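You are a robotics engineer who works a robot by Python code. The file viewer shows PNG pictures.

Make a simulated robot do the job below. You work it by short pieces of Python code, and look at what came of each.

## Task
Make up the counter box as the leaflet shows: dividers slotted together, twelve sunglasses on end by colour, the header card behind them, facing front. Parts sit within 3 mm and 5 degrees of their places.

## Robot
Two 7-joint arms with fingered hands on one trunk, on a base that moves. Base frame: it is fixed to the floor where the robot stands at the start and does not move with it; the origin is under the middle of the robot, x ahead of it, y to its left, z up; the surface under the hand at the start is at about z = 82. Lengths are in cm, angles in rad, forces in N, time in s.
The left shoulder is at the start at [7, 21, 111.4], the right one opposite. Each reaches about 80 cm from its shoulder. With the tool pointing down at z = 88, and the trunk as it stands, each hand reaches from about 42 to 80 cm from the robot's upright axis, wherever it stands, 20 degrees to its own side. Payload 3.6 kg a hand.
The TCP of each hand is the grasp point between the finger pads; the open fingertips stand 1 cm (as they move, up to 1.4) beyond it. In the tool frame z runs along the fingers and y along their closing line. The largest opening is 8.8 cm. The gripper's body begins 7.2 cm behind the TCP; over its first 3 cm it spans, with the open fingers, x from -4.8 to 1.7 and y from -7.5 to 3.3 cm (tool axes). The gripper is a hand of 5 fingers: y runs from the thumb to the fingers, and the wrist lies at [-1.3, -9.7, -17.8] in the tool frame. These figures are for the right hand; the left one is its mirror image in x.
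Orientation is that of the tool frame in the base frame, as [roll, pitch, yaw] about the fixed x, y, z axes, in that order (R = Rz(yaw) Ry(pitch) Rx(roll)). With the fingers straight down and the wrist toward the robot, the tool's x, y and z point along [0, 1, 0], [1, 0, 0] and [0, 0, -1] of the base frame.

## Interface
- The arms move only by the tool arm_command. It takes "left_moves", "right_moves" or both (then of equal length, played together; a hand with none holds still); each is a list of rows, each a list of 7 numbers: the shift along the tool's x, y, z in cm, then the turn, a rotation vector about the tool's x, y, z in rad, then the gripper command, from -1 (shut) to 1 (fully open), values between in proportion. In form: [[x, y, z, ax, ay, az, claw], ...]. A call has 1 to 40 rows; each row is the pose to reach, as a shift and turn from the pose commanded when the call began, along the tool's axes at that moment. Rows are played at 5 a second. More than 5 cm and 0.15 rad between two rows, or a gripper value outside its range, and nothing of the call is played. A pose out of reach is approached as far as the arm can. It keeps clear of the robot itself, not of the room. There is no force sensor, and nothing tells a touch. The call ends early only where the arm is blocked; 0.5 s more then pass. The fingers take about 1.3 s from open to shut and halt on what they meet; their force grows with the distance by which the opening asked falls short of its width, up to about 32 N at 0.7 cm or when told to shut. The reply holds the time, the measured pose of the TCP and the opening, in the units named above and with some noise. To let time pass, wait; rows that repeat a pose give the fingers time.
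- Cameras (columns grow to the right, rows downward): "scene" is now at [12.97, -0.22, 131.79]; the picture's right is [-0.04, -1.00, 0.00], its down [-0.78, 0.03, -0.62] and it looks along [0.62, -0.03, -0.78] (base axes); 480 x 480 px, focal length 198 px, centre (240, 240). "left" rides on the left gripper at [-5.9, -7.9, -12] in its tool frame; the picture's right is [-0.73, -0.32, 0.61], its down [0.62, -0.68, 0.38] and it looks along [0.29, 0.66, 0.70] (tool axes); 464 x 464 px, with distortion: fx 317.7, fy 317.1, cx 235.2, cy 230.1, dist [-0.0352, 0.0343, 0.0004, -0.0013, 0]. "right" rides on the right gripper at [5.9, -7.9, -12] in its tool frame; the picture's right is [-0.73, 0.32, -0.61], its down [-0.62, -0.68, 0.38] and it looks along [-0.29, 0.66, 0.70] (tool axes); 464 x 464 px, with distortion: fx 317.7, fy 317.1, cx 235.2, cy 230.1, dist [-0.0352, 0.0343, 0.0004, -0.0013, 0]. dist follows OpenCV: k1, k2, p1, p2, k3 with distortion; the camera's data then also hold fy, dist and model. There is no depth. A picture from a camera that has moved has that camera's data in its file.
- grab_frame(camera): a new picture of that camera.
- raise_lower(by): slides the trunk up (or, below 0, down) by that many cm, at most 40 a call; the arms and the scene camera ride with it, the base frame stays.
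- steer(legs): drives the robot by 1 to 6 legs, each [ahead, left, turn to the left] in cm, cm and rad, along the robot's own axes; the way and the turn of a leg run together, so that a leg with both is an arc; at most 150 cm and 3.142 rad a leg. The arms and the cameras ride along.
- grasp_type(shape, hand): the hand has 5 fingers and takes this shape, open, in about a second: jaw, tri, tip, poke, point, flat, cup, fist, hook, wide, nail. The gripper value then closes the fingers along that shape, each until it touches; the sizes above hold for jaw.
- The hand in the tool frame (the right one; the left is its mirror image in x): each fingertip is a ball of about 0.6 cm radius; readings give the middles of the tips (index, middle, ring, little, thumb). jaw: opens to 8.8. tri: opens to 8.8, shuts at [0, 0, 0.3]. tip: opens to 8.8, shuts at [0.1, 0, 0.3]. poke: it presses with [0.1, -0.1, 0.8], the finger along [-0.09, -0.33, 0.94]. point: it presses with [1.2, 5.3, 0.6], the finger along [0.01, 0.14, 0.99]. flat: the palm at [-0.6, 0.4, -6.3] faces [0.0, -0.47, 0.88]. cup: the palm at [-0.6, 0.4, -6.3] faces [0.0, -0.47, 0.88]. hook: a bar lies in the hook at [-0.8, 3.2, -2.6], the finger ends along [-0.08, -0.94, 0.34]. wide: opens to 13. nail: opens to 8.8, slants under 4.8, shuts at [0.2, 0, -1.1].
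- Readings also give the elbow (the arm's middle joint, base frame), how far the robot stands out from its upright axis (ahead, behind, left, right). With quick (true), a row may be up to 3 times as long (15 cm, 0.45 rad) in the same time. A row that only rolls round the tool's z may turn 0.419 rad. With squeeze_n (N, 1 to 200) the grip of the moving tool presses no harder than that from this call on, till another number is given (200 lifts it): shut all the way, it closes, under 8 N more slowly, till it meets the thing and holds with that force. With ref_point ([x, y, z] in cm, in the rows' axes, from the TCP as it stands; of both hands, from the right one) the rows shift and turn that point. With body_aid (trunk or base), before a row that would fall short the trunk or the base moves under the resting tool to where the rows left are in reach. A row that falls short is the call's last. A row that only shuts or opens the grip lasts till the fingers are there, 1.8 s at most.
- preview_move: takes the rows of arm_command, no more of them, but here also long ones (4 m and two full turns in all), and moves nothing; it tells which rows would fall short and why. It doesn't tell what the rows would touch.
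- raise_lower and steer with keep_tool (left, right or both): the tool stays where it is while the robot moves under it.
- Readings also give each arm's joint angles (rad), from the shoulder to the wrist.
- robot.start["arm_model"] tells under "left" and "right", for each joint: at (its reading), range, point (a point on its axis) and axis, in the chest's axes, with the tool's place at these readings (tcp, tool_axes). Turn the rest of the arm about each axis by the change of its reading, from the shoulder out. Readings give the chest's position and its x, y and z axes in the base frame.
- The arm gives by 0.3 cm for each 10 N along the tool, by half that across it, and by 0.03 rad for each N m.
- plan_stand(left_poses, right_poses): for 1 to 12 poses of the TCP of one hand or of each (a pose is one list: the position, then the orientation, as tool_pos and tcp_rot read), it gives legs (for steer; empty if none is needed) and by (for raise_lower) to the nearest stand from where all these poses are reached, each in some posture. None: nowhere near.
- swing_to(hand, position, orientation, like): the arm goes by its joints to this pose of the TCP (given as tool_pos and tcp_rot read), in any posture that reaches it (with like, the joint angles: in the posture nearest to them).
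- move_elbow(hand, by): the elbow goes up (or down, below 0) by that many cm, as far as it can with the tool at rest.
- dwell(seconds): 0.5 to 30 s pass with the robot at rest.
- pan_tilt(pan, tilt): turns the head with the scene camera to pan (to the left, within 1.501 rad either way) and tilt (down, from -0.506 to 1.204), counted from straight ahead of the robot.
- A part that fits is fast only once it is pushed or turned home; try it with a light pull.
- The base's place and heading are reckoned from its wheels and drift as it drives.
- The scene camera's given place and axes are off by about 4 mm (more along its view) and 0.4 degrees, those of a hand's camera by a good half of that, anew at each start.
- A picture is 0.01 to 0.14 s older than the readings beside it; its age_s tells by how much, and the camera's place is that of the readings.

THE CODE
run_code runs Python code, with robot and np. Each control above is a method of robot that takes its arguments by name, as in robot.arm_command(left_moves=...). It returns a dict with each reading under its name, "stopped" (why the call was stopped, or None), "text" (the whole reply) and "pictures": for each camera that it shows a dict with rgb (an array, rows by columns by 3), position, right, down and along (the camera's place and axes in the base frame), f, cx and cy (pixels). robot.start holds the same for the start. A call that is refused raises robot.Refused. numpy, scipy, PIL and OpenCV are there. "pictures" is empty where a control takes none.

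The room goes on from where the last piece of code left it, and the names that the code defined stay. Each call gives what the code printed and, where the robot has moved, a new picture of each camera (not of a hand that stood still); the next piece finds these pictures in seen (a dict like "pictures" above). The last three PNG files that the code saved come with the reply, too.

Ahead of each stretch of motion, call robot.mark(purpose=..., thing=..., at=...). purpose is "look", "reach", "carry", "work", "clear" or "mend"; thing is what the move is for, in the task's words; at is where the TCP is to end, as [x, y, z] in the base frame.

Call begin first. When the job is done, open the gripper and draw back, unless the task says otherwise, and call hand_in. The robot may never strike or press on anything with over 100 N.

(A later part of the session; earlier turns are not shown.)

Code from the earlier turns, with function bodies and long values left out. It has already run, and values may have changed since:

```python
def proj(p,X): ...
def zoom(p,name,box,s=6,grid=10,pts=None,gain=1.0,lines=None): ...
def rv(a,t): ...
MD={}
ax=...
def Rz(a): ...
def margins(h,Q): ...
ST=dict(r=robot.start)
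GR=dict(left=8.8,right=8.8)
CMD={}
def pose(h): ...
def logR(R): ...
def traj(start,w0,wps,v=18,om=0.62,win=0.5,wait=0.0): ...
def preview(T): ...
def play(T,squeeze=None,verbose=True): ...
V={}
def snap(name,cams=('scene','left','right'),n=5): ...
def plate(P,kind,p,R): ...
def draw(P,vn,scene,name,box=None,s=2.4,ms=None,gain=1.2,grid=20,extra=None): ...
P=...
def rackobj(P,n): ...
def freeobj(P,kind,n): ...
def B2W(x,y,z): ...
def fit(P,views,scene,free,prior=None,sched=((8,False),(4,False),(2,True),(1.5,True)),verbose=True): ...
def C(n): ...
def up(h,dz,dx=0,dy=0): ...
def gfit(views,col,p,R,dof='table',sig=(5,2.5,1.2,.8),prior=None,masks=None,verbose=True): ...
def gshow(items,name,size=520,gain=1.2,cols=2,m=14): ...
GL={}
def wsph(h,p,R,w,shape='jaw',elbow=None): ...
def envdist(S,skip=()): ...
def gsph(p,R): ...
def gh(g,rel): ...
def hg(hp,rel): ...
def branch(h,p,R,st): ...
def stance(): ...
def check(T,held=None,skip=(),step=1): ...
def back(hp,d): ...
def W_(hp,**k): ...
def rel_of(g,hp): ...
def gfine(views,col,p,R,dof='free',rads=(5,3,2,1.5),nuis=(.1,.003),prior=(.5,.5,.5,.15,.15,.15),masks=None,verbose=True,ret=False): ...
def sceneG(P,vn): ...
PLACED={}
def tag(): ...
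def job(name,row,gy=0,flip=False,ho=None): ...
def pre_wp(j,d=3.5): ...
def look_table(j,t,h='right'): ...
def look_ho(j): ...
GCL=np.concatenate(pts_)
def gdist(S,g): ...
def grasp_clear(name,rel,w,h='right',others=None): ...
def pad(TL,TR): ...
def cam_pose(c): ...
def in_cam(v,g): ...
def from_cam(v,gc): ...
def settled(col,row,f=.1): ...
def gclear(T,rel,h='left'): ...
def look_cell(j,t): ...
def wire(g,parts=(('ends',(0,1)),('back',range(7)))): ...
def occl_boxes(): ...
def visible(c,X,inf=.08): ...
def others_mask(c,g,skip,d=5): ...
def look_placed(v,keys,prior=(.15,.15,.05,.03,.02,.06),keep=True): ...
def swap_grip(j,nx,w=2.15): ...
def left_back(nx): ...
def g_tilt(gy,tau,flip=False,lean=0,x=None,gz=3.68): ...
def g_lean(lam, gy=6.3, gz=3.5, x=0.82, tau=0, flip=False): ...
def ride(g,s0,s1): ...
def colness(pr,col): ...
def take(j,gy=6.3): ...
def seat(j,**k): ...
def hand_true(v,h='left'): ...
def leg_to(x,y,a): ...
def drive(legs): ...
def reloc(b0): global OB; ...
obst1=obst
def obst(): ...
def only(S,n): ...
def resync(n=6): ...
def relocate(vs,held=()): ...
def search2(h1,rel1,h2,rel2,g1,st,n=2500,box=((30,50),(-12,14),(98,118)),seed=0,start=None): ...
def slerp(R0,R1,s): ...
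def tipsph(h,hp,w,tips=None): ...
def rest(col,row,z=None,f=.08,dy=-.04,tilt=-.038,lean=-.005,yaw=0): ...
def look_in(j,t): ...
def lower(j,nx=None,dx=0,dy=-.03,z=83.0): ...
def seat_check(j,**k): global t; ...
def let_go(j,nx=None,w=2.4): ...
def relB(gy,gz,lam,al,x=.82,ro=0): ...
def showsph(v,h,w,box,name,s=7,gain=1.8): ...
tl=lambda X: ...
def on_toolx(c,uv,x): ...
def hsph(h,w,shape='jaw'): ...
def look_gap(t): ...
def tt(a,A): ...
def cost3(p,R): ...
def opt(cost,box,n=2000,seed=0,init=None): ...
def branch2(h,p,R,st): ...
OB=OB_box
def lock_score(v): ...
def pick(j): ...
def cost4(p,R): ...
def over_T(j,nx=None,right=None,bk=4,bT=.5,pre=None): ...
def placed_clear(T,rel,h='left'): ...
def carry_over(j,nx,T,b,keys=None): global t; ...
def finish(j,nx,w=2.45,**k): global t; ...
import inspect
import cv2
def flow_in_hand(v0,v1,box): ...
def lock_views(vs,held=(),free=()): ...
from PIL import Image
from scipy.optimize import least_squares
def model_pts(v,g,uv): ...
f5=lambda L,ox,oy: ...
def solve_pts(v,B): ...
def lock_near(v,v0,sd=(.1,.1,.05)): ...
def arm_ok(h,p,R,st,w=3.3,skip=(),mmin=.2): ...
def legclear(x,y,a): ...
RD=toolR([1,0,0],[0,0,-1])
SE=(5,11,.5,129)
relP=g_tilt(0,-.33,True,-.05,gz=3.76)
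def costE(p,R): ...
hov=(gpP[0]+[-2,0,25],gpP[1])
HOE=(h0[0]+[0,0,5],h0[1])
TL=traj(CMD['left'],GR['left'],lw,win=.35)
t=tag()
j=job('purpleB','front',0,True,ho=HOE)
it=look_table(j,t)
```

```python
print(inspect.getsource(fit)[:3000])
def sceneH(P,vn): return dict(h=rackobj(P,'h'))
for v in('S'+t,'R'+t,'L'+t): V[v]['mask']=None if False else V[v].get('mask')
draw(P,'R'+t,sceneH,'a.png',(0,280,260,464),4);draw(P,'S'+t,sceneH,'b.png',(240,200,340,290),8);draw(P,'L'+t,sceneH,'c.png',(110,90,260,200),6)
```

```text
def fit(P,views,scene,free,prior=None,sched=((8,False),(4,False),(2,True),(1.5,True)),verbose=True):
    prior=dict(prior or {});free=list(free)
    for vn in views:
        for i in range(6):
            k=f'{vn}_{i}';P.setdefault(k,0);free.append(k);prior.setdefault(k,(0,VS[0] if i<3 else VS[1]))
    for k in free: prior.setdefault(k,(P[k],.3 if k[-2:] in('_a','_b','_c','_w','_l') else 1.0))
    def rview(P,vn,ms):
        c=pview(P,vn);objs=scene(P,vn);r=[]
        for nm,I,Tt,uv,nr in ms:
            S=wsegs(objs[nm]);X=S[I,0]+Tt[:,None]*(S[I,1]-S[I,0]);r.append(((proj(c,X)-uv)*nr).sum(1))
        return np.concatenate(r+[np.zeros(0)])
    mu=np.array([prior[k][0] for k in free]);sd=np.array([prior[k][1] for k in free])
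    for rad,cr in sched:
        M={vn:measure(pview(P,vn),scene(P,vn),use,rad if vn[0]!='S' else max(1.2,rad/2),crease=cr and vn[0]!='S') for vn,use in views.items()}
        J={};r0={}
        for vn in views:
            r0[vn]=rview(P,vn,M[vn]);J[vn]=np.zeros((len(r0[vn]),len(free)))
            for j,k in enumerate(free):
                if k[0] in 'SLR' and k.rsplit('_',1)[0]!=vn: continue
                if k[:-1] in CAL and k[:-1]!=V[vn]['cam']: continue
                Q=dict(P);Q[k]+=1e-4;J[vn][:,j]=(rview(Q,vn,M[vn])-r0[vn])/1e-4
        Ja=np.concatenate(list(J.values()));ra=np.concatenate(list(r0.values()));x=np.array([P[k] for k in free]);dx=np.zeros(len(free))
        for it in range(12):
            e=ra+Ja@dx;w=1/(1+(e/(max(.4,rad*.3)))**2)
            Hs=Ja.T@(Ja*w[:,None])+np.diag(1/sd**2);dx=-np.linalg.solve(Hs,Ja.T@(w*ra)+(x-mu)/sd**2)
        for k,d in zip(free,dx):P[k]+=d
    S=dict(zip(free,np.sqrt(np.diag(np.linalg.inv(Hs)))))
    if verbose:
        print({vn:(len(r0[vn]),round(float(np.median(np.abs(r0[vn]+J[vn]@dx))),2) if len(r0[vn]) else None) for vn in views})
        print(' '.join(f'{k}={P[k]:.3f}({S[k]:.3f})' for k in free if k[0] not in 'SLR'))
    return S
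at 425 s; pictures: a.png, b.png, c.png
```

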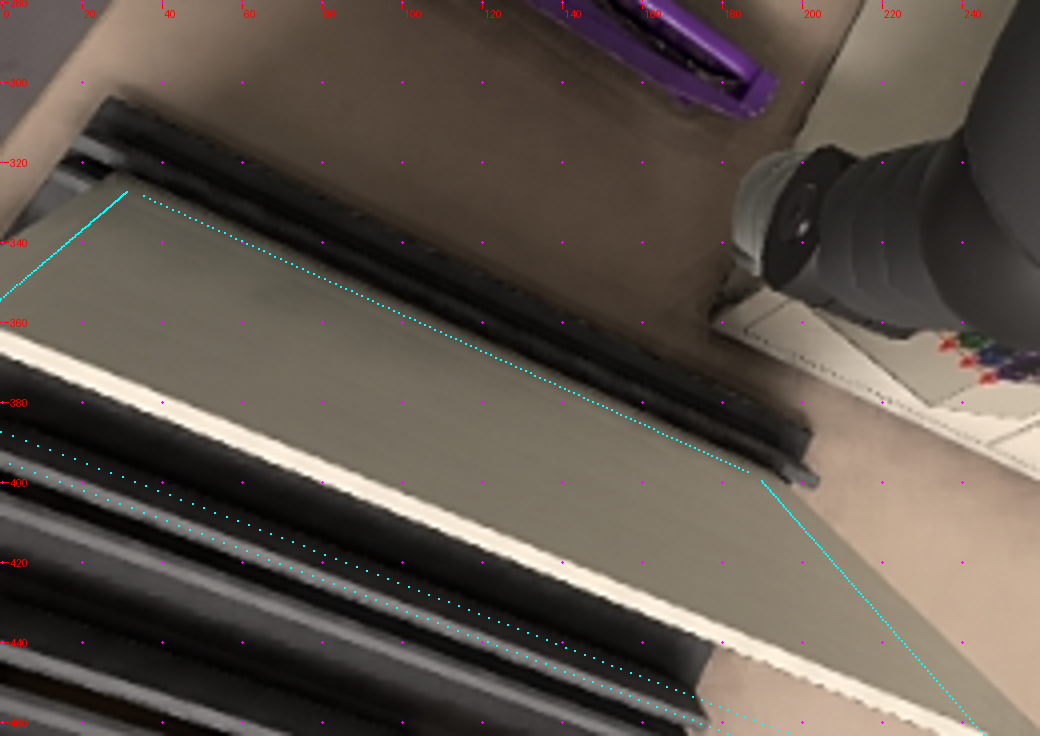

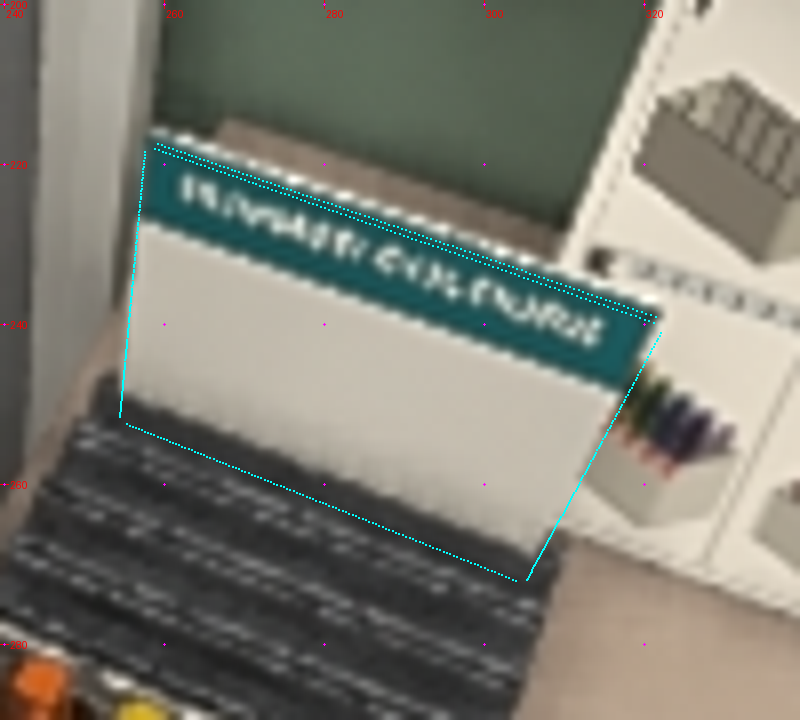

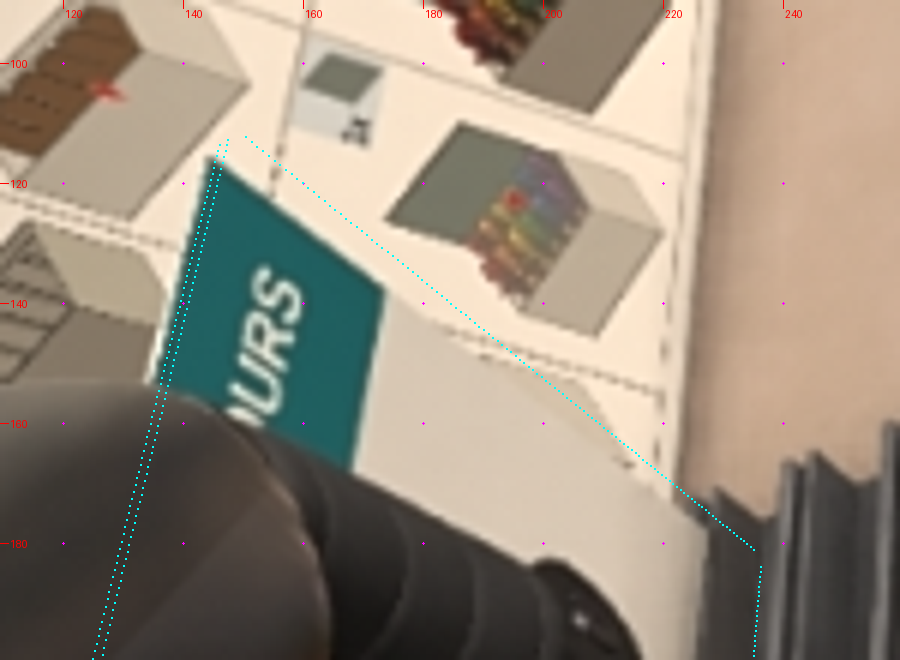

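```python
def hcorn(x):
    R=Rz(x[2])@rv([0,1,0],x[3]);p=np.array([x[0],x[1],P['z0']]);L,H=x[4],x[5]
    return lambda a,b,c:p+R@[a*.15,b*L/2,c*H]
def linres(c,A,B,uvs):
    q=proj(c,np.linspace(A,B,60));o=[]
    for u in uvs:
        i=min(np.linalg.norm(q-u,axis=1).argmin(),58);d=q[i+1]-q[i];d/=np.linalg.norm(d);o.append((u[0]-q[i][0])*-d[1]+(u[1]-q[i][1])*d[0])
    return o
cS,cR,cL=C('S'+t),C('R'+t),C('L'+t)
def resH(x):
    f=hcorn(x);r=[]
    r+=list((proj(cS,np.array([f(0,1,1),f(0,-1,1)]))-[(258.5,215.8),(322,238.3)]).ravel()*2)
    r+=list((proj(cL,np.array([f(-1,-1,1)]))-[(145.3,115.7)]).ravel())
    r+=linres(cR,f(1,1,1),f(1,-1,1),[(0,361.5),(150,424),(240,460)])+linres(cR,f(-1,1,1),f(-1,-1,1),[(0,368),(150,430),(225,461.5)])
    r+=linres(cR,f(1,1,.05),f(1,1,1),[(26,324),(2,338)])+linres(cR,f(1,-1,.05),f(1,-1,1),[(200,403),(255,458)])
    r+=linres(cL,f(-1,-1,.05),f(-1,-1,1),[(173,137),(222,173)])
    return np.r_[r,(x[4]-20.9)/.15,(x[5]-20.15)/.15]
r=least_squares(resH,[P['h_x'],P['h_y'],P['h_w'],0,20.9,20.15],loss='soft_l1');print(r.x.round(3),r.fun.round(1))
P['h_x'],P['h_y'],P['h_w'],P['h_l']=r.x[:4];print(hcorn(r.x)(0,0,1))
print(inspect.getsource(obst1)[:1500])
```

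```text
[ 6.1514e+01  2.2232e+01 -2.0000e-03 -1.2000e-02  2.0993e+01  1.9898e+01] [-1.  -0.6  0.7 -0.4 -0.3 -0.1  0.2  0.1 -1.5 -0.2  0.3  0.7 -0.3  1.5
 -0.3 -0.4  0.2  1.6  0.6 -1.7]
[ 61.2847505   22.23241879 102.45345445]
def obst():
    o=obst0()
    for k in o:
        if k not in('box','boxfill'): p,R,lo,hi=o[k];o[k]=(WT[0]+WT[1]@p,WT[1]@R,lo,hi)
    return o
at 425 s; pictures: none, as the robot has not moved
```

```python
def fixOB():
    OB['header']=(np.array([P['h_x']-.1,P['h_y'],0]),Rz(P['h_w']),[-.35,-10.55,82],[.35,10.55,102.7])
fixOB()
gP=GL['purpleB'];st=stance();print(st)
for tau in(-.28,-.33,-.38):
  for lean in(-.15,-.05,.05):
    rel=g_tilt(0,tau,True,lean,gz=3.76);gp=gh(gP,rel)
    print(tau,lean,[arm_ok('right',*q,st,skip=('table',))[:2] for q in(gp,back(gp,3.5),(gp[0]+[1,0,10],gp[1]))],grasp_clear('purpleB',rel,3.4))
print(arm_ok('right',*gp,st,skip=('table',)),ST['r']['right_joint angles'])
```

```text
(5.21, 11.360000000000001, 0.504, 128.77)
-0.28 -0.15 [(0.5988954903685031, (-0.02, 'header:31')), (0.5971769951920698, (2.53, 'leaf0:29')), (0.502909955037214, (3.28, 'leaf0:19'))] {'purpleB': (0.42, 5)}
-0.28 -0.05 [(0.5530847562526144, (0.27, 'header:31')), (0.504701902407906, (3.11, 'header:31')), (0.40335459567800447, (3.85, 'leaf0:19'))] {'purpleB': (0.4, 5)}
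-0.28 0.05 [(0.46130051631028346, (0.39, 'header:34')), (0.42323033481563543, (3.34, 'header:31')), (0.38111137288219643, (4.45, 'leaf0:19'))] {'purpleB': (0.4, 5)}
-0.33 -0.15 [(0.6072127988786522, (0.66, 'header:34')), (0.593374313184464, (2.44, 'leaf0:29')), (0.4910625404222446, (3.29, 'leaf0:19'))] {'purpleB': (0.4, 5)}
-0.33 -0.05 [(0.5387852000217954, (0.85, 'header:34')), (0.4908986700985225, (3.79, 'leaf0:29')), (0.410254625002914, (3.83, 'leaf0:19'))] {'purpleB': (0.38, 5)}
-0.33 0.05 [(0.44519982086084964, (0.78, 'header:34')), (0.43313805290096985, (4.15, 'header:34')), (0.3608378743990621, (4.42, 'leaf0:19'))] {'purpleB': (0.37, 5)}
-0.38 -0.15 [(0.6158390454459908, (1.14, 'header:34')), (0.569605189267917, (2.4, 'leaf0:29')), (0.4717025946655866, (3.31, 'leaf0:19'))] {'purpleB': (0.38, 0)}
-0.38 -0.05 [(0.5141937705666373, (1.29, 'header:34')), (0.4659705786791437, (3.73, 'leaf0:29')), (0.41770109807050515, (3.82, 'leaf0:19'))] {'purpleB': (0.36, 5)}
-0.38 0.05 [(-9, -9), (0.18932400741388378, (4.17, 'header:34')), (0.3324632469486115, (4.38, 'leaf0:19'))] {'purpleB': (0.34, 5)}
(-9, -9, None) [1.965, 0.463, -2.224, 1.25, 1.766, -1.122, 1.309]
at 425 s; pictures: none, as the robot has not moved
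```

```python
c=C('S'+t);img=cv2.resize(np.clip((c['rgb']/255.)**.6*280,0,255).astype(np.uint8),None,fx=4,fy=4,interpolation=cv2.INTER_CUBIC)
for h in('left','right'):
    S=wsph(h,*pose(h),3,'tri',np.array(ST['r'][h+'_elbow']))
    for s in S[30:]:
        d=s[:3]-c['position'];d/=np.linalg.norm(d);e1=np.cross(d,[0,0,1.]);e1/=np.linalg.norm(e1);e2=np.cross(d,e1);a_=np.linspace(0,2*np.pi,40)
        q=proj(c,s[:3]+s[3]*(np.cos(a_)[:,None]*e1+np.sin(a_)[:,None]*e2));cv2.polylines(img,[((q+.5)*4).astype(np.int32)],False,(0,255,255),1)
Image.fromarray(img[280:1100,:]).save('a.png')
# cross-sections of the pair
import matplotlib;matplotlib.use('Agg');import matplotlib.pyplot as plt
fig,ax=plt.subplots(2,4,figsize=(14,7))
for a_,gy in zip(ax.ravel(),(-3.5,-2.5,-1.5,-.5,.5,1.5,2.5,3.5)):
    m=np.abs(GCL[:,1]-gy)<.12;a_.plot(GCL[m,0],GCL[m,2],'.',ms=2);a_.set_title(gy);a_.set_xlim(-1,3.5);a_.set_ylim(0,4.5);a_.set_aspect(1);a_.grid()
plt.savefig('b.png',dpi=80)
```

```text
Traceback (most recent call last):
  File "code229", line 10, in <module>
    import matplotlib;matplotlib.use('Agg');import matplotlib.pyplot as plt
    ^^^^^^^^^^^^^^^^^
ModuleNotFoundError: No module named 'matplotlib'
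at 425 s; pictures: a.png
```

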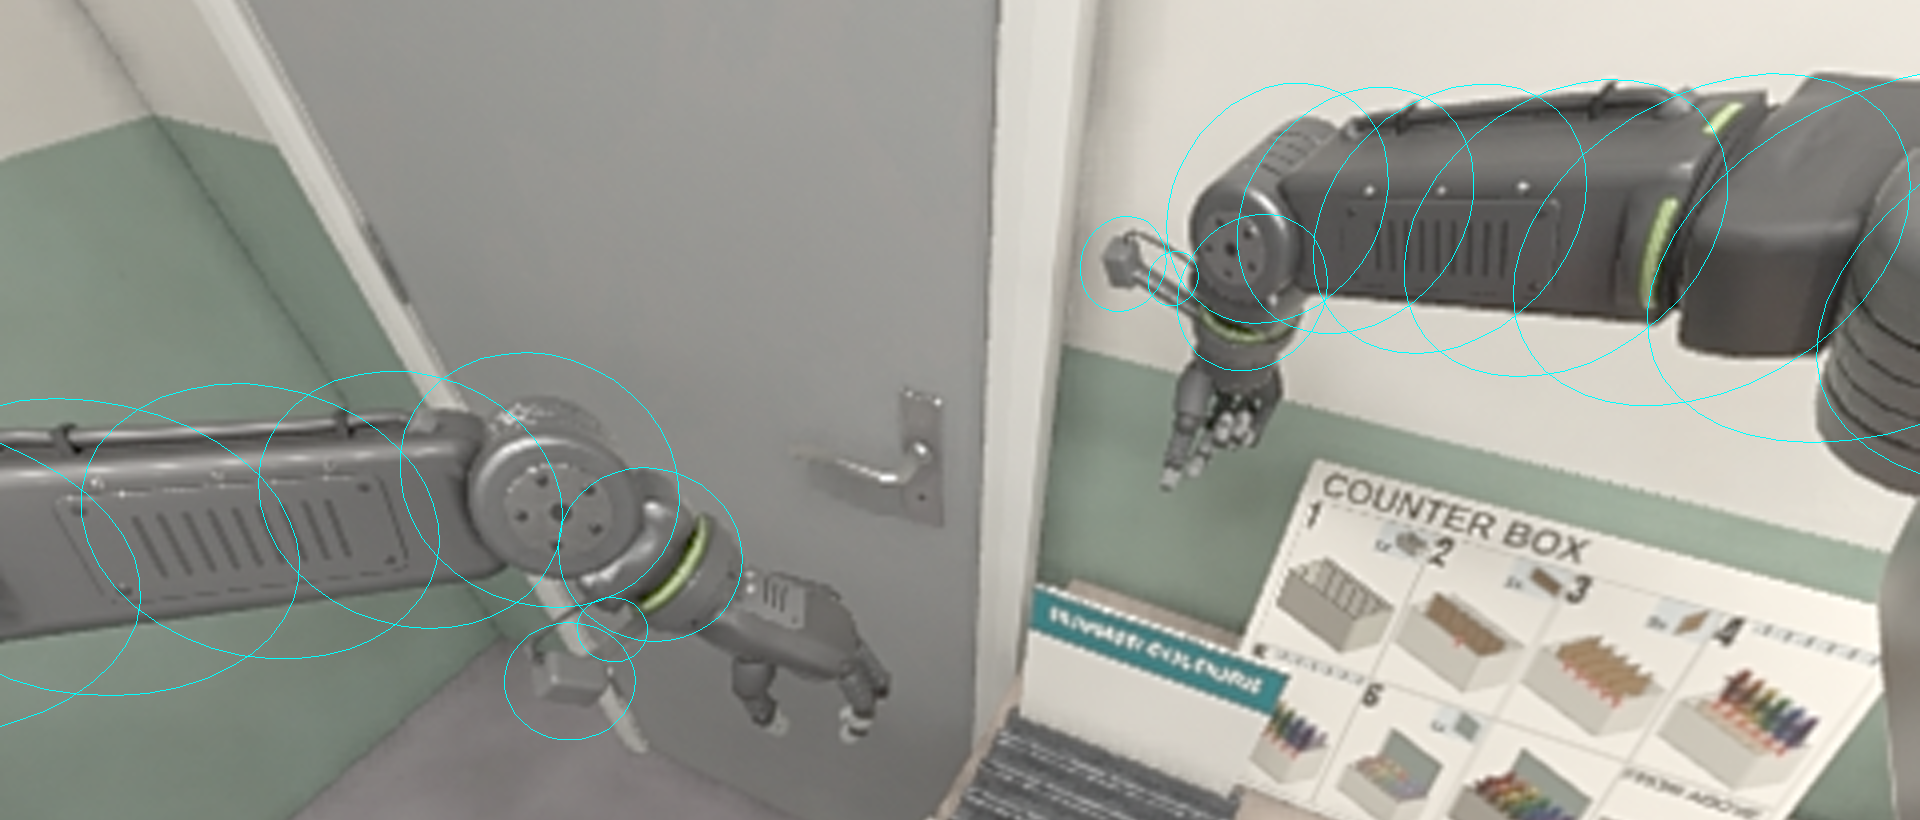

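```python
img=np.full((2*400,5*300,3),255,np.uint8)
for k,gy in enumerate((-4.5,-3.5,-2.5,-1.5,-.5,.5,1.5,2.5,3.5,4.5)):
    ox,oy=(k%5)*300,(k//5)*400;m=np.abs(GCL[:,1]-gy)<.12
    for z in range(5): cv2.line(img,(ox,oy+380-z*80),(ox+290,oy+380-z*80),(220,220,220),1)
    for x in range(3): cv2.line(img,(ox+50+x*80,oy),(ox+50+x*80,oy+390),(220,220,220),1)
    for x,z in GCL[m][:,[0,2]]: cv2.circle(img,(int(ox+50+x*80),int(oy+380-z*80)),1,(120,0,160),-1)
    cv2.putText(img,str(gy),(ox+200,oy+20),0,.6,(0,0,0),1)
Image.fromarray(img).save('a.png')
```

```text
at 425 s; pictures: a.png
```

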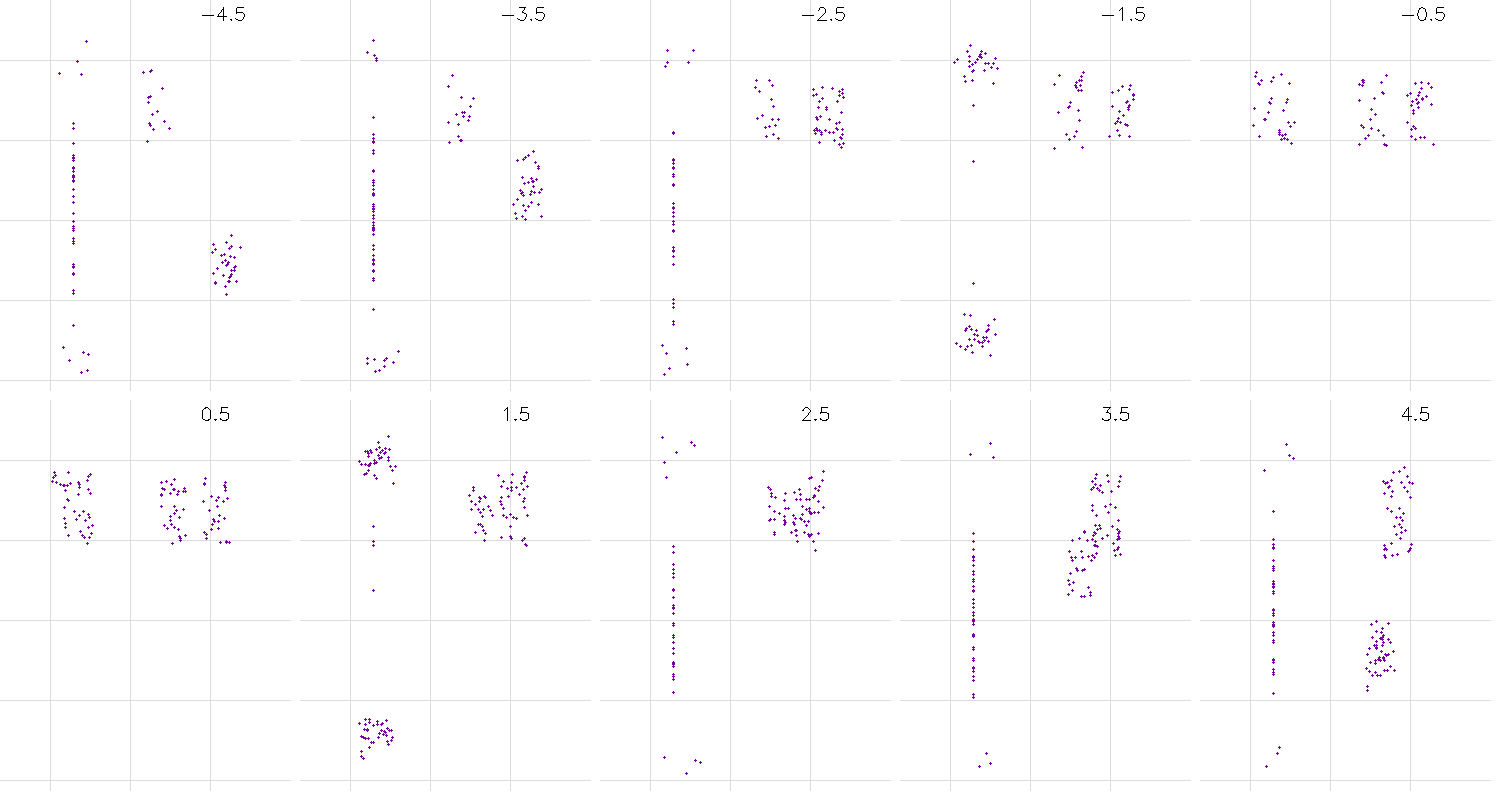

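```python
for lean in(-.2,-.14,-.08):
    rel=g_tilt(-2.15,-.35,True,lean,x=1.2,gz=3.28);gp=gh(gP,rel)
    print(lean,gp[0].round(2),[arm_ok('right',*q,st,skip=('table',))[:2] for q in(gp,back(gp,3.5),(gp[0]+[1,0,10],gp[1]))],grasp_clear('purpleB',rel,3.5),arm_ok('right',*gp,st,skip=('table',))[2])
    relP=rel;gpP=gp;SE=st;d=costE(*HOE)[1];print('   ',{k:d[k] for k in('m','e','d','qr')})
rel=g_tilt(-2.15,-.35,True,-.14,x=1.2,gz=3.28);relP=rel;gp=gpP=gh(gP,rel);j['rel']=rel
S=wsph('right',*gp,2.0,'tri');print(((S[[0,5,20],:3]-gP[0])@gP[1]).round(2))
TR=traj(CMD['right'],GR['right'],[dict(p=gp[0]+[.5,0,13],R=gp[1],w=3.5),W_(back(gp,7),v=14),W_(back(gp,3.5),v=9)])
T={'right':TR};check(T,skip=('table',));preview(T)
```

```text
-0.2 [71.55 27.51 85.43] [(0.6002509910806335, (0.17, 'header:34')), (0.6127284833578557, (3.34, 'header:34')), (0.5338513461731305, (5.12, 'leaf0:29'))] {'purpleB': (0.28, 16)} [ 1.26  0.28 -1.95  0.64  1.59 -0.74  1.09]
    {'m': array([0.49, 0.42, 0.35, 0.58]), 'e': 8.82, 'd': 3.0, 'qr': array([ 1.8 ,  0.99, -1.91,  1.72,  1.9 , -0.69,  2.51])}
-0.14 [71.55 27.51 85.43] [(0.5162939387684515, (0.31, 'header:34')), (0.5698511653404452, (3.53, 'header:34')), (0.4704248850126529, (5.51, 'leaf0:19'))] {'purpleB': (0.48, 16)} [ 1.26  0.23 -1.96  0.55  1.59 -0.8   1.06]
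    {'m': array([0.61, 0.42, 0.35, 0.59]), 'e': 8.82, 'd': 3.0, 'qr': array([ 1.79,  0.97, -1.9 ,  1.67,  2.01, -0.74,  2.39])}
-0.08 [71.55 27.51 85.43] [(0.38998328498061285, (0.41, 'header:34')), (0.4946207761322783, (3.62, 'header:34')), (0.4217262514196878, (5.82, 'leaf0:19'))] {'purpleB': (0.55, 0)} [ 1.28  0.14 -2.13  0.42  1.79 -0.82  0.99]
    {'m': array([0.61, 0.42, 0.35, 0.57]), 'e': 8.82, 'd': 3.1, 'qr': array([ 1.78,  0.95, -1.89,  1.61,  2.1 , -0.8 ,  2.29])}
[[-0.15 -2.96  2.57]
 [-0.15 -1.52  2.37]
 [ 2.86 -2.1   3.62]]
11 rows {'right env': (3.53, 'header:34', 10), 'right margin': (0.28, '', 0), 'hands': (22.08, '', 10)}
11 rows: every row is in reach
right fingertips at the last pose, as now bent (base frame): [[74.7, 27.7, 87.7], [74.5, 26.1, 87.5], [73.4, 24.1, 93.0], [73.4, 23.1, 93.4], [70.3, 27.0, 89.2]]
at 425 s; pictures: scene
```

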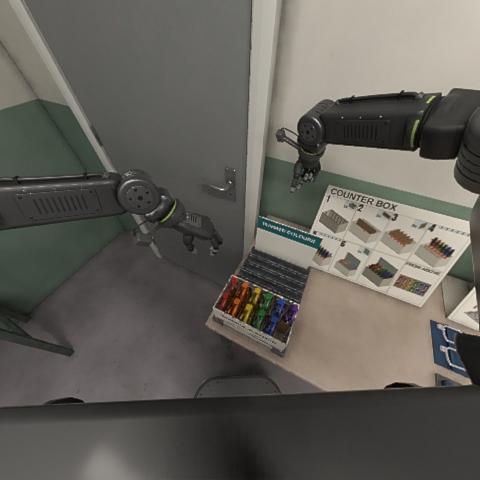

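```python
robot.mark(purpose='reach',thing=j['thing'],at=gp[0].round(1).tolist())
play(T)
t=tag();snap(t)
it=look_table(j,t);gshow([it],'a.png',m=20,gain=1.8)
el=np.array(ST['r']['right_elbow']);print(el,stance(),envdist(wsph('right',*pose('right'),3.5,'tri',el),('table',)))
gp=gh(GL['purpleB'],rel);print(arm_ok('right',*gp,stance(),skip=('table',)))
zoom(C('L'+t),'b.png',(40,20,260,200),4,gain=1.3)
```

```text
right at [72.66 26.88 88.8 ] err [-0.05 -0.07  0.11] [-0.001  0.001 -0.002] w 3.17 q [1.36, 0.28, -2.05, 0.66, 1.67, -0.81, 1.09]
fine purple [72.5  25.1  82.16] [1.000e-03 1.000e-03 3.053e+00] n [(201, 0.86)] med 0.46 sd [0.009 0.019 0.061 0.004 0.004 0.002] nuis []
purpleB moved by [-0.07 -0.16  0.  ] -0.004
[ 49.59   4.68 121.02] (5.04, 11.38, 0.504, 129.0) (3.65, 'header:34')
(0.4983524426672554, (0.25, 'header:34'), array([ 1.25,  0.22, -1.95,  0.53,  1.6 , -0.8 ,  1.05]))
at 428 s; pictures: scene, right, a.png, b.png
```

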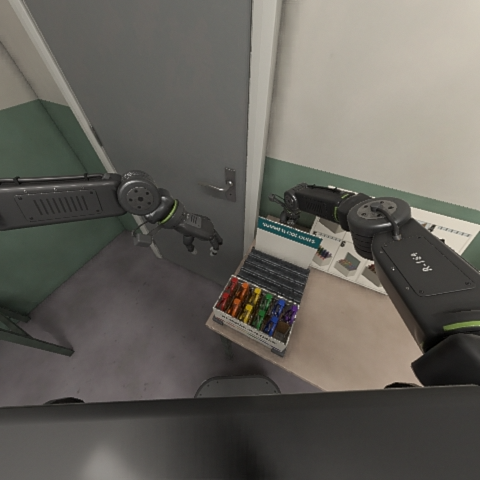

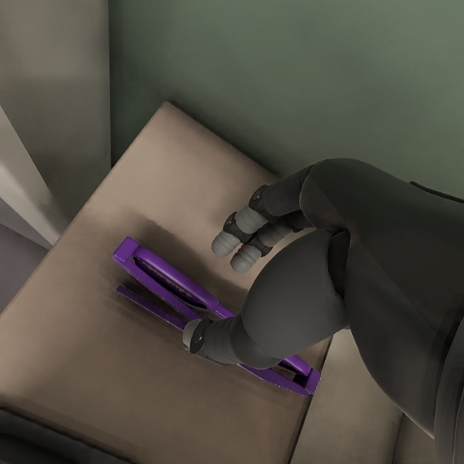

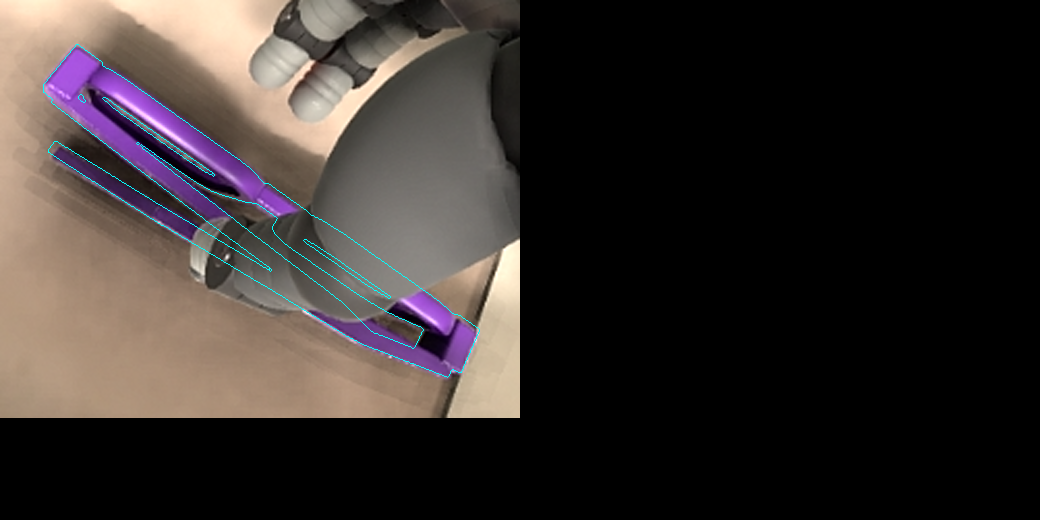

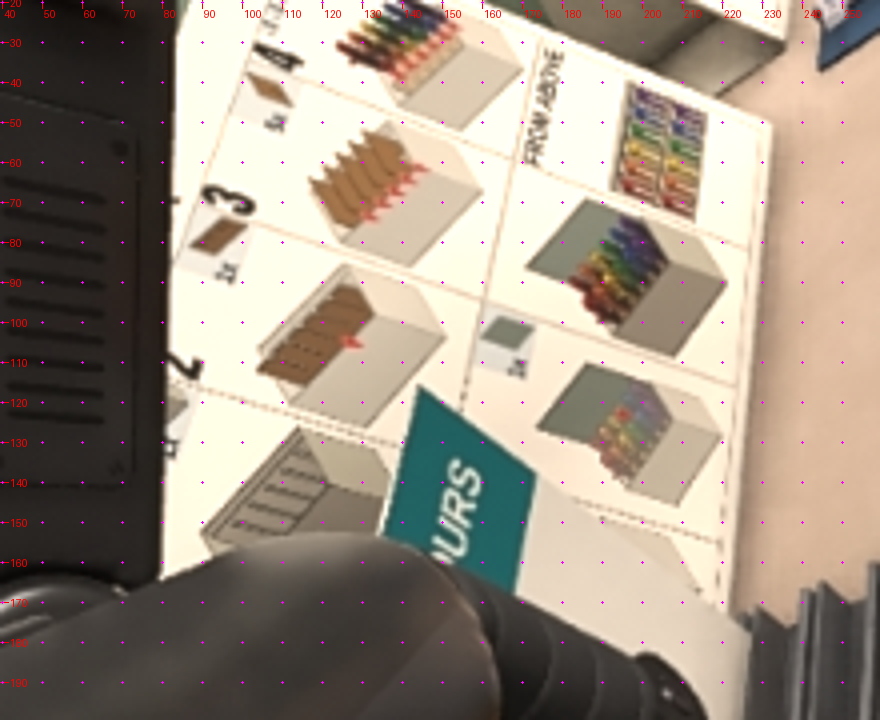

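```python
print(grasp_clear('purpleB',rel,3.5))
pick(j)
t=tag();snap(t,('right','left'))
g0=GL['purpleB'];g1=gfit(['R'+t],'purple',*g0,'free',sig=(3,1.5),prior=[.2,.2,.1,.2,.1,.1],verbose=False);g2=gfine(['R'+t],'purple',*g1,prior=(.2,.2,.1,.15,.05,.1))
print((g0[1].T@(g2[0]-g0[0])).round(2),logR(g0[1].T@g2[1]).round(3),ST['r']['right_fingertips'])
gshow([('R'+t,*g2)],'a.png',m=20,gain=1.8);zoom(C('L'+t),'b.png',(40,20,260,200),4,gain=1.3)
```

```text
{'purpleB': (0.48, 16)}
right at [71.44 27.28 85.46] err [-0.08 -0.11  0.03] [0.001 0.001 0.005] w 3.17 q [1.31, 0.23, -2.12, 0.6, 1.73, -0.74, 1.09]
right at [71.44 27.3  85.45] err [-0.08 -0.09  0.02] [0.001 0.001 0.005] w 2.11 q [1.31, 0.23, -2.12, 0.6, 1.73, -0.74, 1.09]
fine purple [71.97 25.26 82.05] [0.219 0.027 3.031] n [(283, 0.89)] med 0.34 sd [0.01  0.014 0.047 0.009 0.006 0.003] nuis []
[ 0.54 -0.11 -0.1 ] [ 0.024 -0.143 -0.014] [[0.67, 1.67, 0.36], [-0.71, 1.68, 0.29], [-2.12, -0.61, -5.08], [-2.96, -0.69, -5.58], [0.1, -1.7, 0.21]]
at 431 s; pictures: scene, right, a.png, b.png
```

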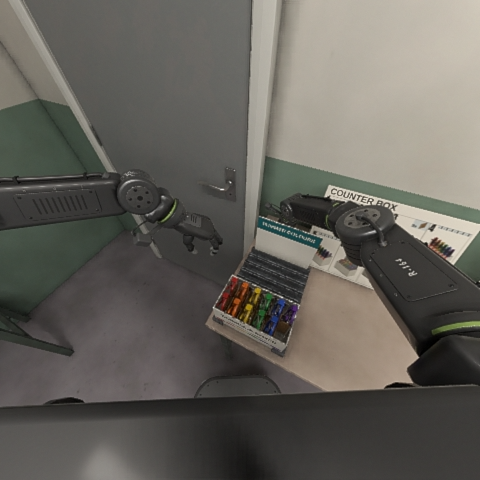

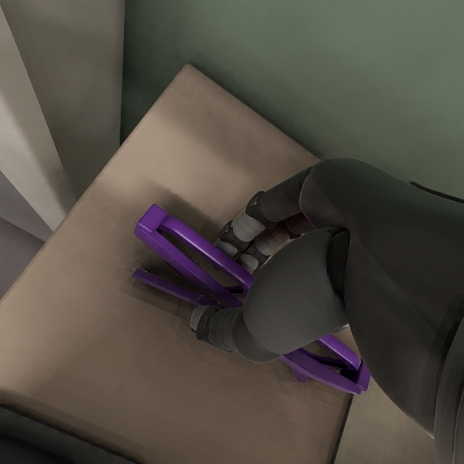

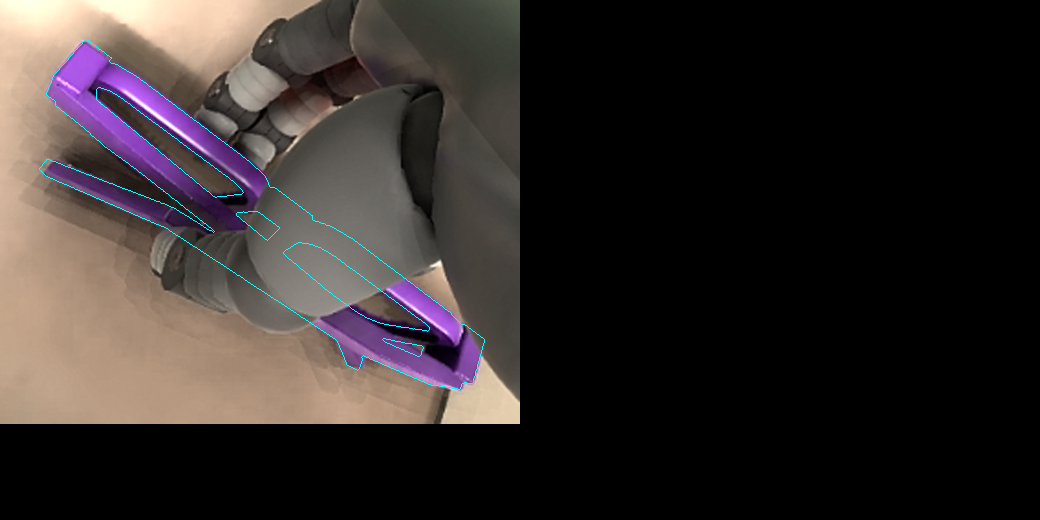

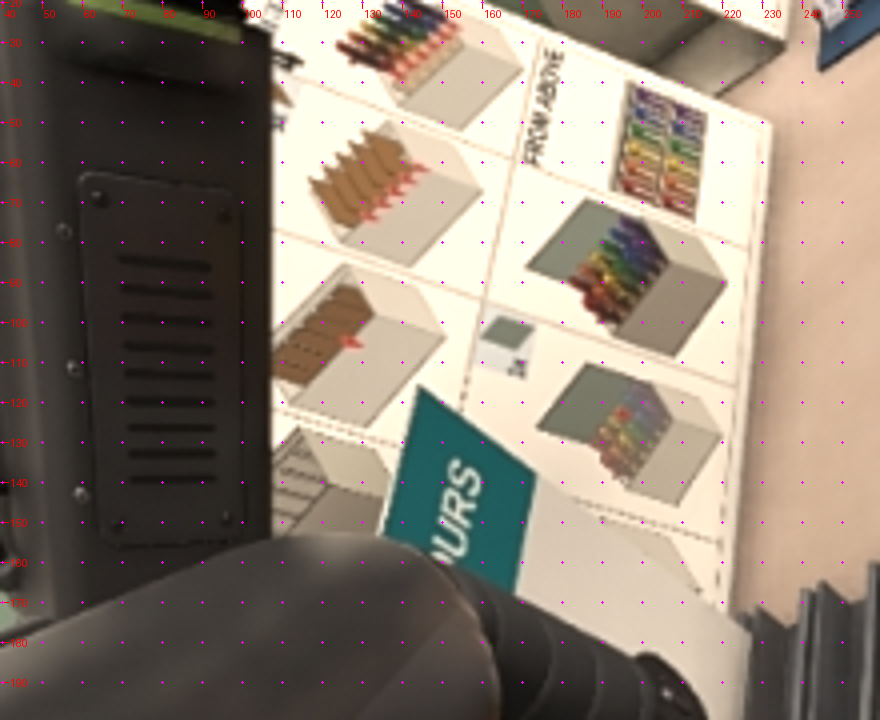

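```python
j['rel']=rel_of(g2,CMD['right']);relP=j['rel'];gpP=CMD['right'];SE=stance();print(costE(*HOE)[1])
hp=gh(HOE,j['rel']);R0=CMD['right'][1]
TR=traj(CMD['right'],GR['right'],[dict(p=up('right',1.5,.3),R=R0,v=6),dict(p=up('right',19,0,0),R=R0,v=16),dict(p=up('right',25,-2,0),R=slerp(R0,hp[1],.25)),W_(hp)])
pl=pre_wp(j)
TL=traj(CMD['left'],GR['left'],[W_(back(pl,3),w=3.1),W_(pl,v=8)],wait=1.0)
T=pad(TL,TR);check(T,held={'right':j['rel']},skip=('table',));print(gclear(T,j['rel'],'right'))
print([envdist(gsph(*hg(x[:2],j['rel'])),('table',)) for x in T['right']])
print([round(branch('left',*x[:2],SE)[0],2) for x in T['left']]);preview(T)
```

```text
{'p': array([ 63.02471642,  27.3990504 , 112.09928086]), 'R': array([[-0.20435212, -0.9674145 ,  0.14949715],
       [ 0.51383744, -0.23599742, -0.82478864],
       [ 0.83319344, -0.09173007,  0.54532036]]), 'm': array([0.43, 0.42, 0.35, 0.52]), 'e': 8.82, 'd': 2.9, 'ar': np.float64(1.44), 'al': np.float64(1.79), 'dl': 25, 'dr': 10, 'qr': array([ 1.83,  0.94, -1.9 ,  1.7 ,  1.83, -0.84,  2.57]), 'ql': array([ 1.84,  0.06, -2.06,  1.93,  0.32, -1.  , -0.55])}
26 rows {'left env': (10.41, 'header:6', 25), 'left margin': (0.28, '', 14), 'right env': (0.56, 'header:34', 0), 'right margin': (0.35, '', 11), 'hands': (6.39, '', 25), 'glasses env': (2.37, 'leaf0:17', 3), 'glasses-other hand': (2.22, '', 25)}
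[37.09, 36.62, 35.56, 34.06, 32.48, 31.0, 29.47, 27.81, 26.15, 24.55, 22.8, 20.48, 18.26, 16.17, 14.24, 12.54, 10.76, 9.25, 7.93, 6.89, 6.08, 5.5, 4.65, 3.55, 2.72, 2.39]
[(2.91, 'leaf0:16'), (2.75, 'leaf0:16'), (2.47, 'leaf0:16'), (2.37, 'leaf0:17'), (2.37, 'leaf0:17'), (2.6, 'leaf0:17'), (3.34, 'leaf0:17'), (4.58, 'leaf0:17'), (6.0, 'header:17'), (5.2, 'header:17'), (4.83, 'header:17'), (4.69, 'header:17'), (4.63, 'header:17'), (4.9, 'header:17'), (5.45, 'header:17'), (6.15, 'header:17'), (7.01, 'header:17'), (7.91, 'header:15'), (8.75, 'header:15'), (9.24, 'header:13'), (9.44, 'header:13'), (9.44, 'header:13'), (9.44, 'header:13'), (9.44, 'header:13'), (9.44, 'header:13'), (9.44, 'header:13')]
[0.47, 0.47, 0.47, 0.47, 0.47, 0.47, 0.45, 0.42, 0.39, 0.36, 0.34, 0.32, 0.3, 0.29, 0.28, 0.28, 0.28, 0.29, 0.3, 0.31, 0.33, 0.31, 0.29, 0.31, 0.34, 0.35]
26 rows: every row is in reach
left fingertips at the last pose, as now bent (base frame): [[54.4, 22.3, 111.4], [54.6, 21.1, 112.2], [49.4, 20.2, 114.8], [49.1, 19.4, 115.3], [53.6, 23.9, 115.4]]
right fingertips at the last pose, as now bent (base frame): [[66.1, 25.5, 113.6], [64.7, 25.3, 113.3], [63.1, 20.8, 116.9], [62.2, 20.2, 117.0], [64.6, 26.4, 116.6]]
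at 431 s; pictures: scene
```

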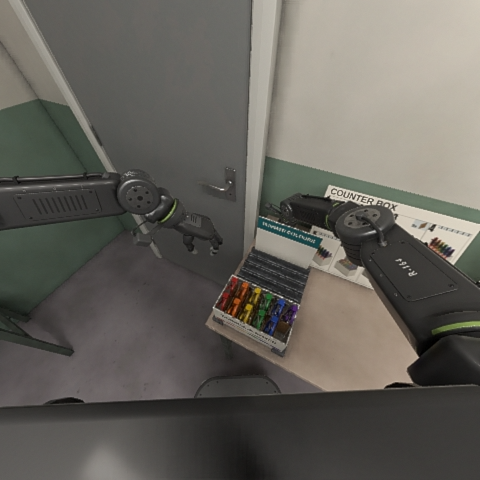

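```python
robot.mark(purpose='carry',thing=j['thing'],at=hp[0].round(1).tolist())
play(T)
look_ho(j)
```

```text
left at [ 53.83  22.62 113.67] err [ 0.07 -0.22  0.05] [-0.003 -0.001  0.003] w 2.96 q [1.82, 0.06, -2.05, 2.05, 0.3, -1.13, -0.53]
right at [ 64.95  25.71 115.11] err [-0.25 -0.02  0.07] [0.    0.002 0.003] w 1.91 q [1.97, 0.9, -2.09, 1.71, 1.92, -0.76, 2.54]
fine purple [ 62.78  27.15 112.09] [ 0.829 -0.8    1.712] n [(183, 0.88), (233, 0.89)] med 0.29 sd [0.07  0.016 0.013 0.005 0.003 0.003] nuis [-0.082  0.041 -0.008  0.001 -0.001  0.002]
in-hand shift [-0.19  0.05  0.14] [-0.005 -0.004  0.033]
at 437 s; pictures: scene, right, left, a.png
```

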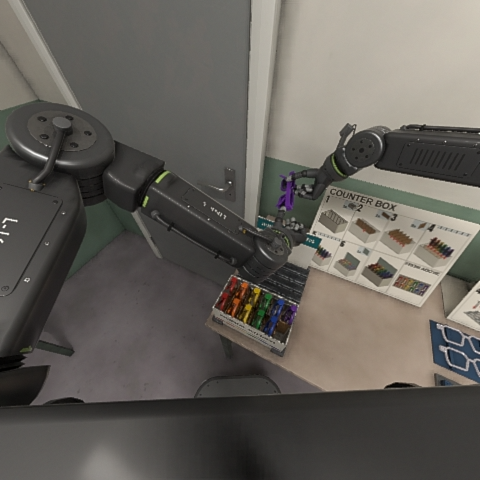

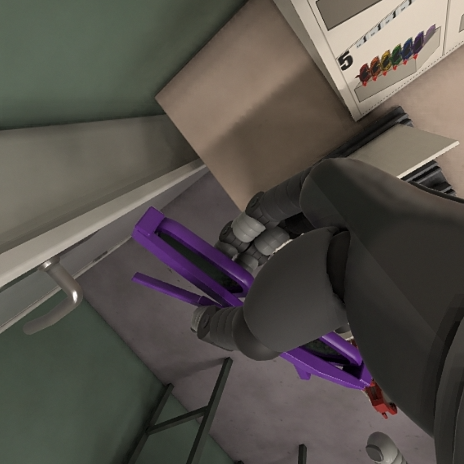

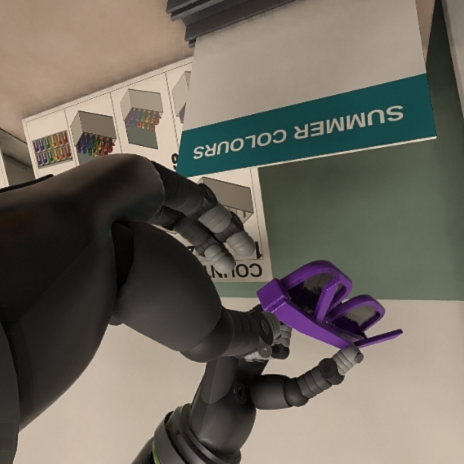

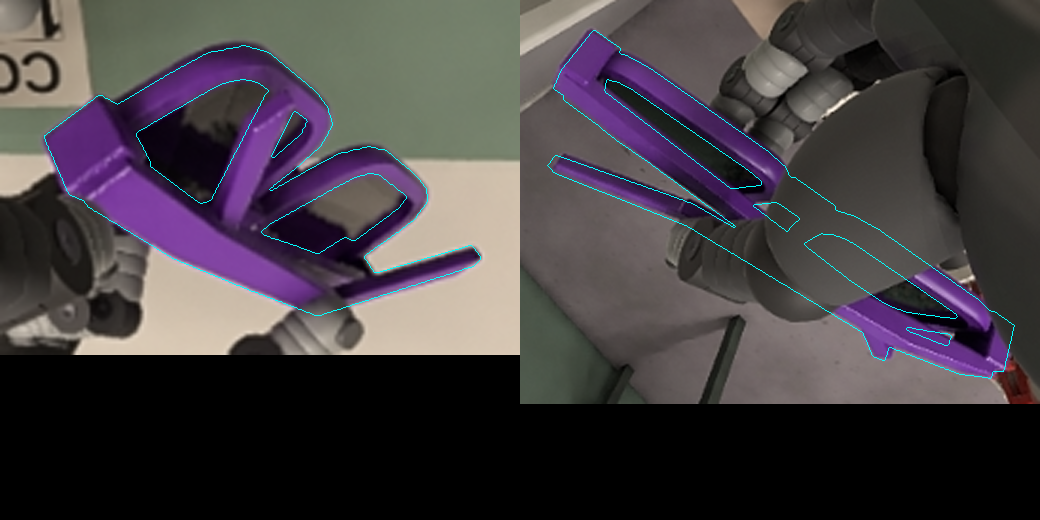

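```python
take(j,6.35)
st=stance();print(st,MD['right']['lim'].round(2).tolist())
hc=hcorn([P['h_x'],P['h_y'],P['h_w'],P['h_l'],21,20]);top=hc(0,0,1);pk=B2W(5.36,0,102.4);print(top,pk)
for h in('right','left'):
  for lean in(-.4,-.2,0,.2,.4):
    Rh=rv([1,0,0],lean)@RD
    print(h,lean,[(lambda b:(round(b[0],2),int(margins(h,b[1][None])[0]==b[0]) and int(np.minimum(b[1]-MD[h]['lim'][:,0],MD[h]['lim'][:,1]-b[1]).argmin())) if b[1] is not None else None)(branch(h,p_,Rh,st)) for p_ in(top+[0,0,-1],top+[0,0,3],pk+[0,0,14.5],pk+[0,0,9.5],pk+[0,0,-1])])
```

```text
left at [ 56.95  23.25 113.8 ] err [-0.02 -0.06  0.06] [ 0.001  0.005 -0.003] w 2.96 q [1.81, 0.04, -2.05, 1.93, 0.29, -1.06, -0.56]
left at [ 56.94  23.25 113.79] err [-0.03 -0.06  0.05] [ 0.001  0.004 -0.004] w 1.14 q [1.8, 0.04, -2.05, 1.93, 0.29, -1.06, -0.56]
right at [ 64.95  25.72 115.11] err [-0.25 -0.01  0.07] [0.    0.003 0.004] w 3.08 q [1.97, 0.9, -2.09, 1.71, 1.92, -0.76, 2.54]
(5.3, 11.09, 0.504, 128.98) [[-1.15, 2.97], [-0.4, 2.57], [-2.57, 2.57], [0.03, 2.51], [-2.86, 2.86], [-1.41, 1.41], [-3.0, 3.0]]
[ 61.28356795  22.23242073 102.55589511] [ 42.50134115  22.07546219 102.4       ]
right -0.4 [(0.08, 2), (0.1, 2), (0.18, 2), (0.21, 2), (0.13, 2)]
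right -0.2 [(0.19, 2), (0.17, 5), (0.24, 2), (0.22, 5), (0.12, 5)]
right 0 [(0.22, 5), (0.2, 5), (0.14, 3), (0.12, 3), (0.15, 2)]
right 0.2 [(0.27, 5), (0.26, 2), (0.02, 3), (0.0, 3), (0.06, 5)]
right 0.4 [(0.41, 2), (0.41, 2), (-0.09, 3), (-0.1, 3), (-0.03, 6)]
left -0.4 [(0.48, 1), (0.49, 1), (0.29, 3), (0.29, 3), (0.37, 3)]
left -0.2 [(0.41, 1), (0.42, 1), (0.32, 3), (0.3, 3), (0.37, 3)]
left 0 [(0.33, 1), (0.33, 1), (0.35, 3), (0.34, 3), (0.35, 2)]
left 0.2 [(0.23, 5), (0.24, 1), (0.39, 5), (0.36, 1), (0.27, 5)]
left 0.4 [(0.12, 1), (0.12, 1), (0.27, 1), (0.21, 5), (0.1, 5)]
at 442 s; pictures: scene, right, left
```

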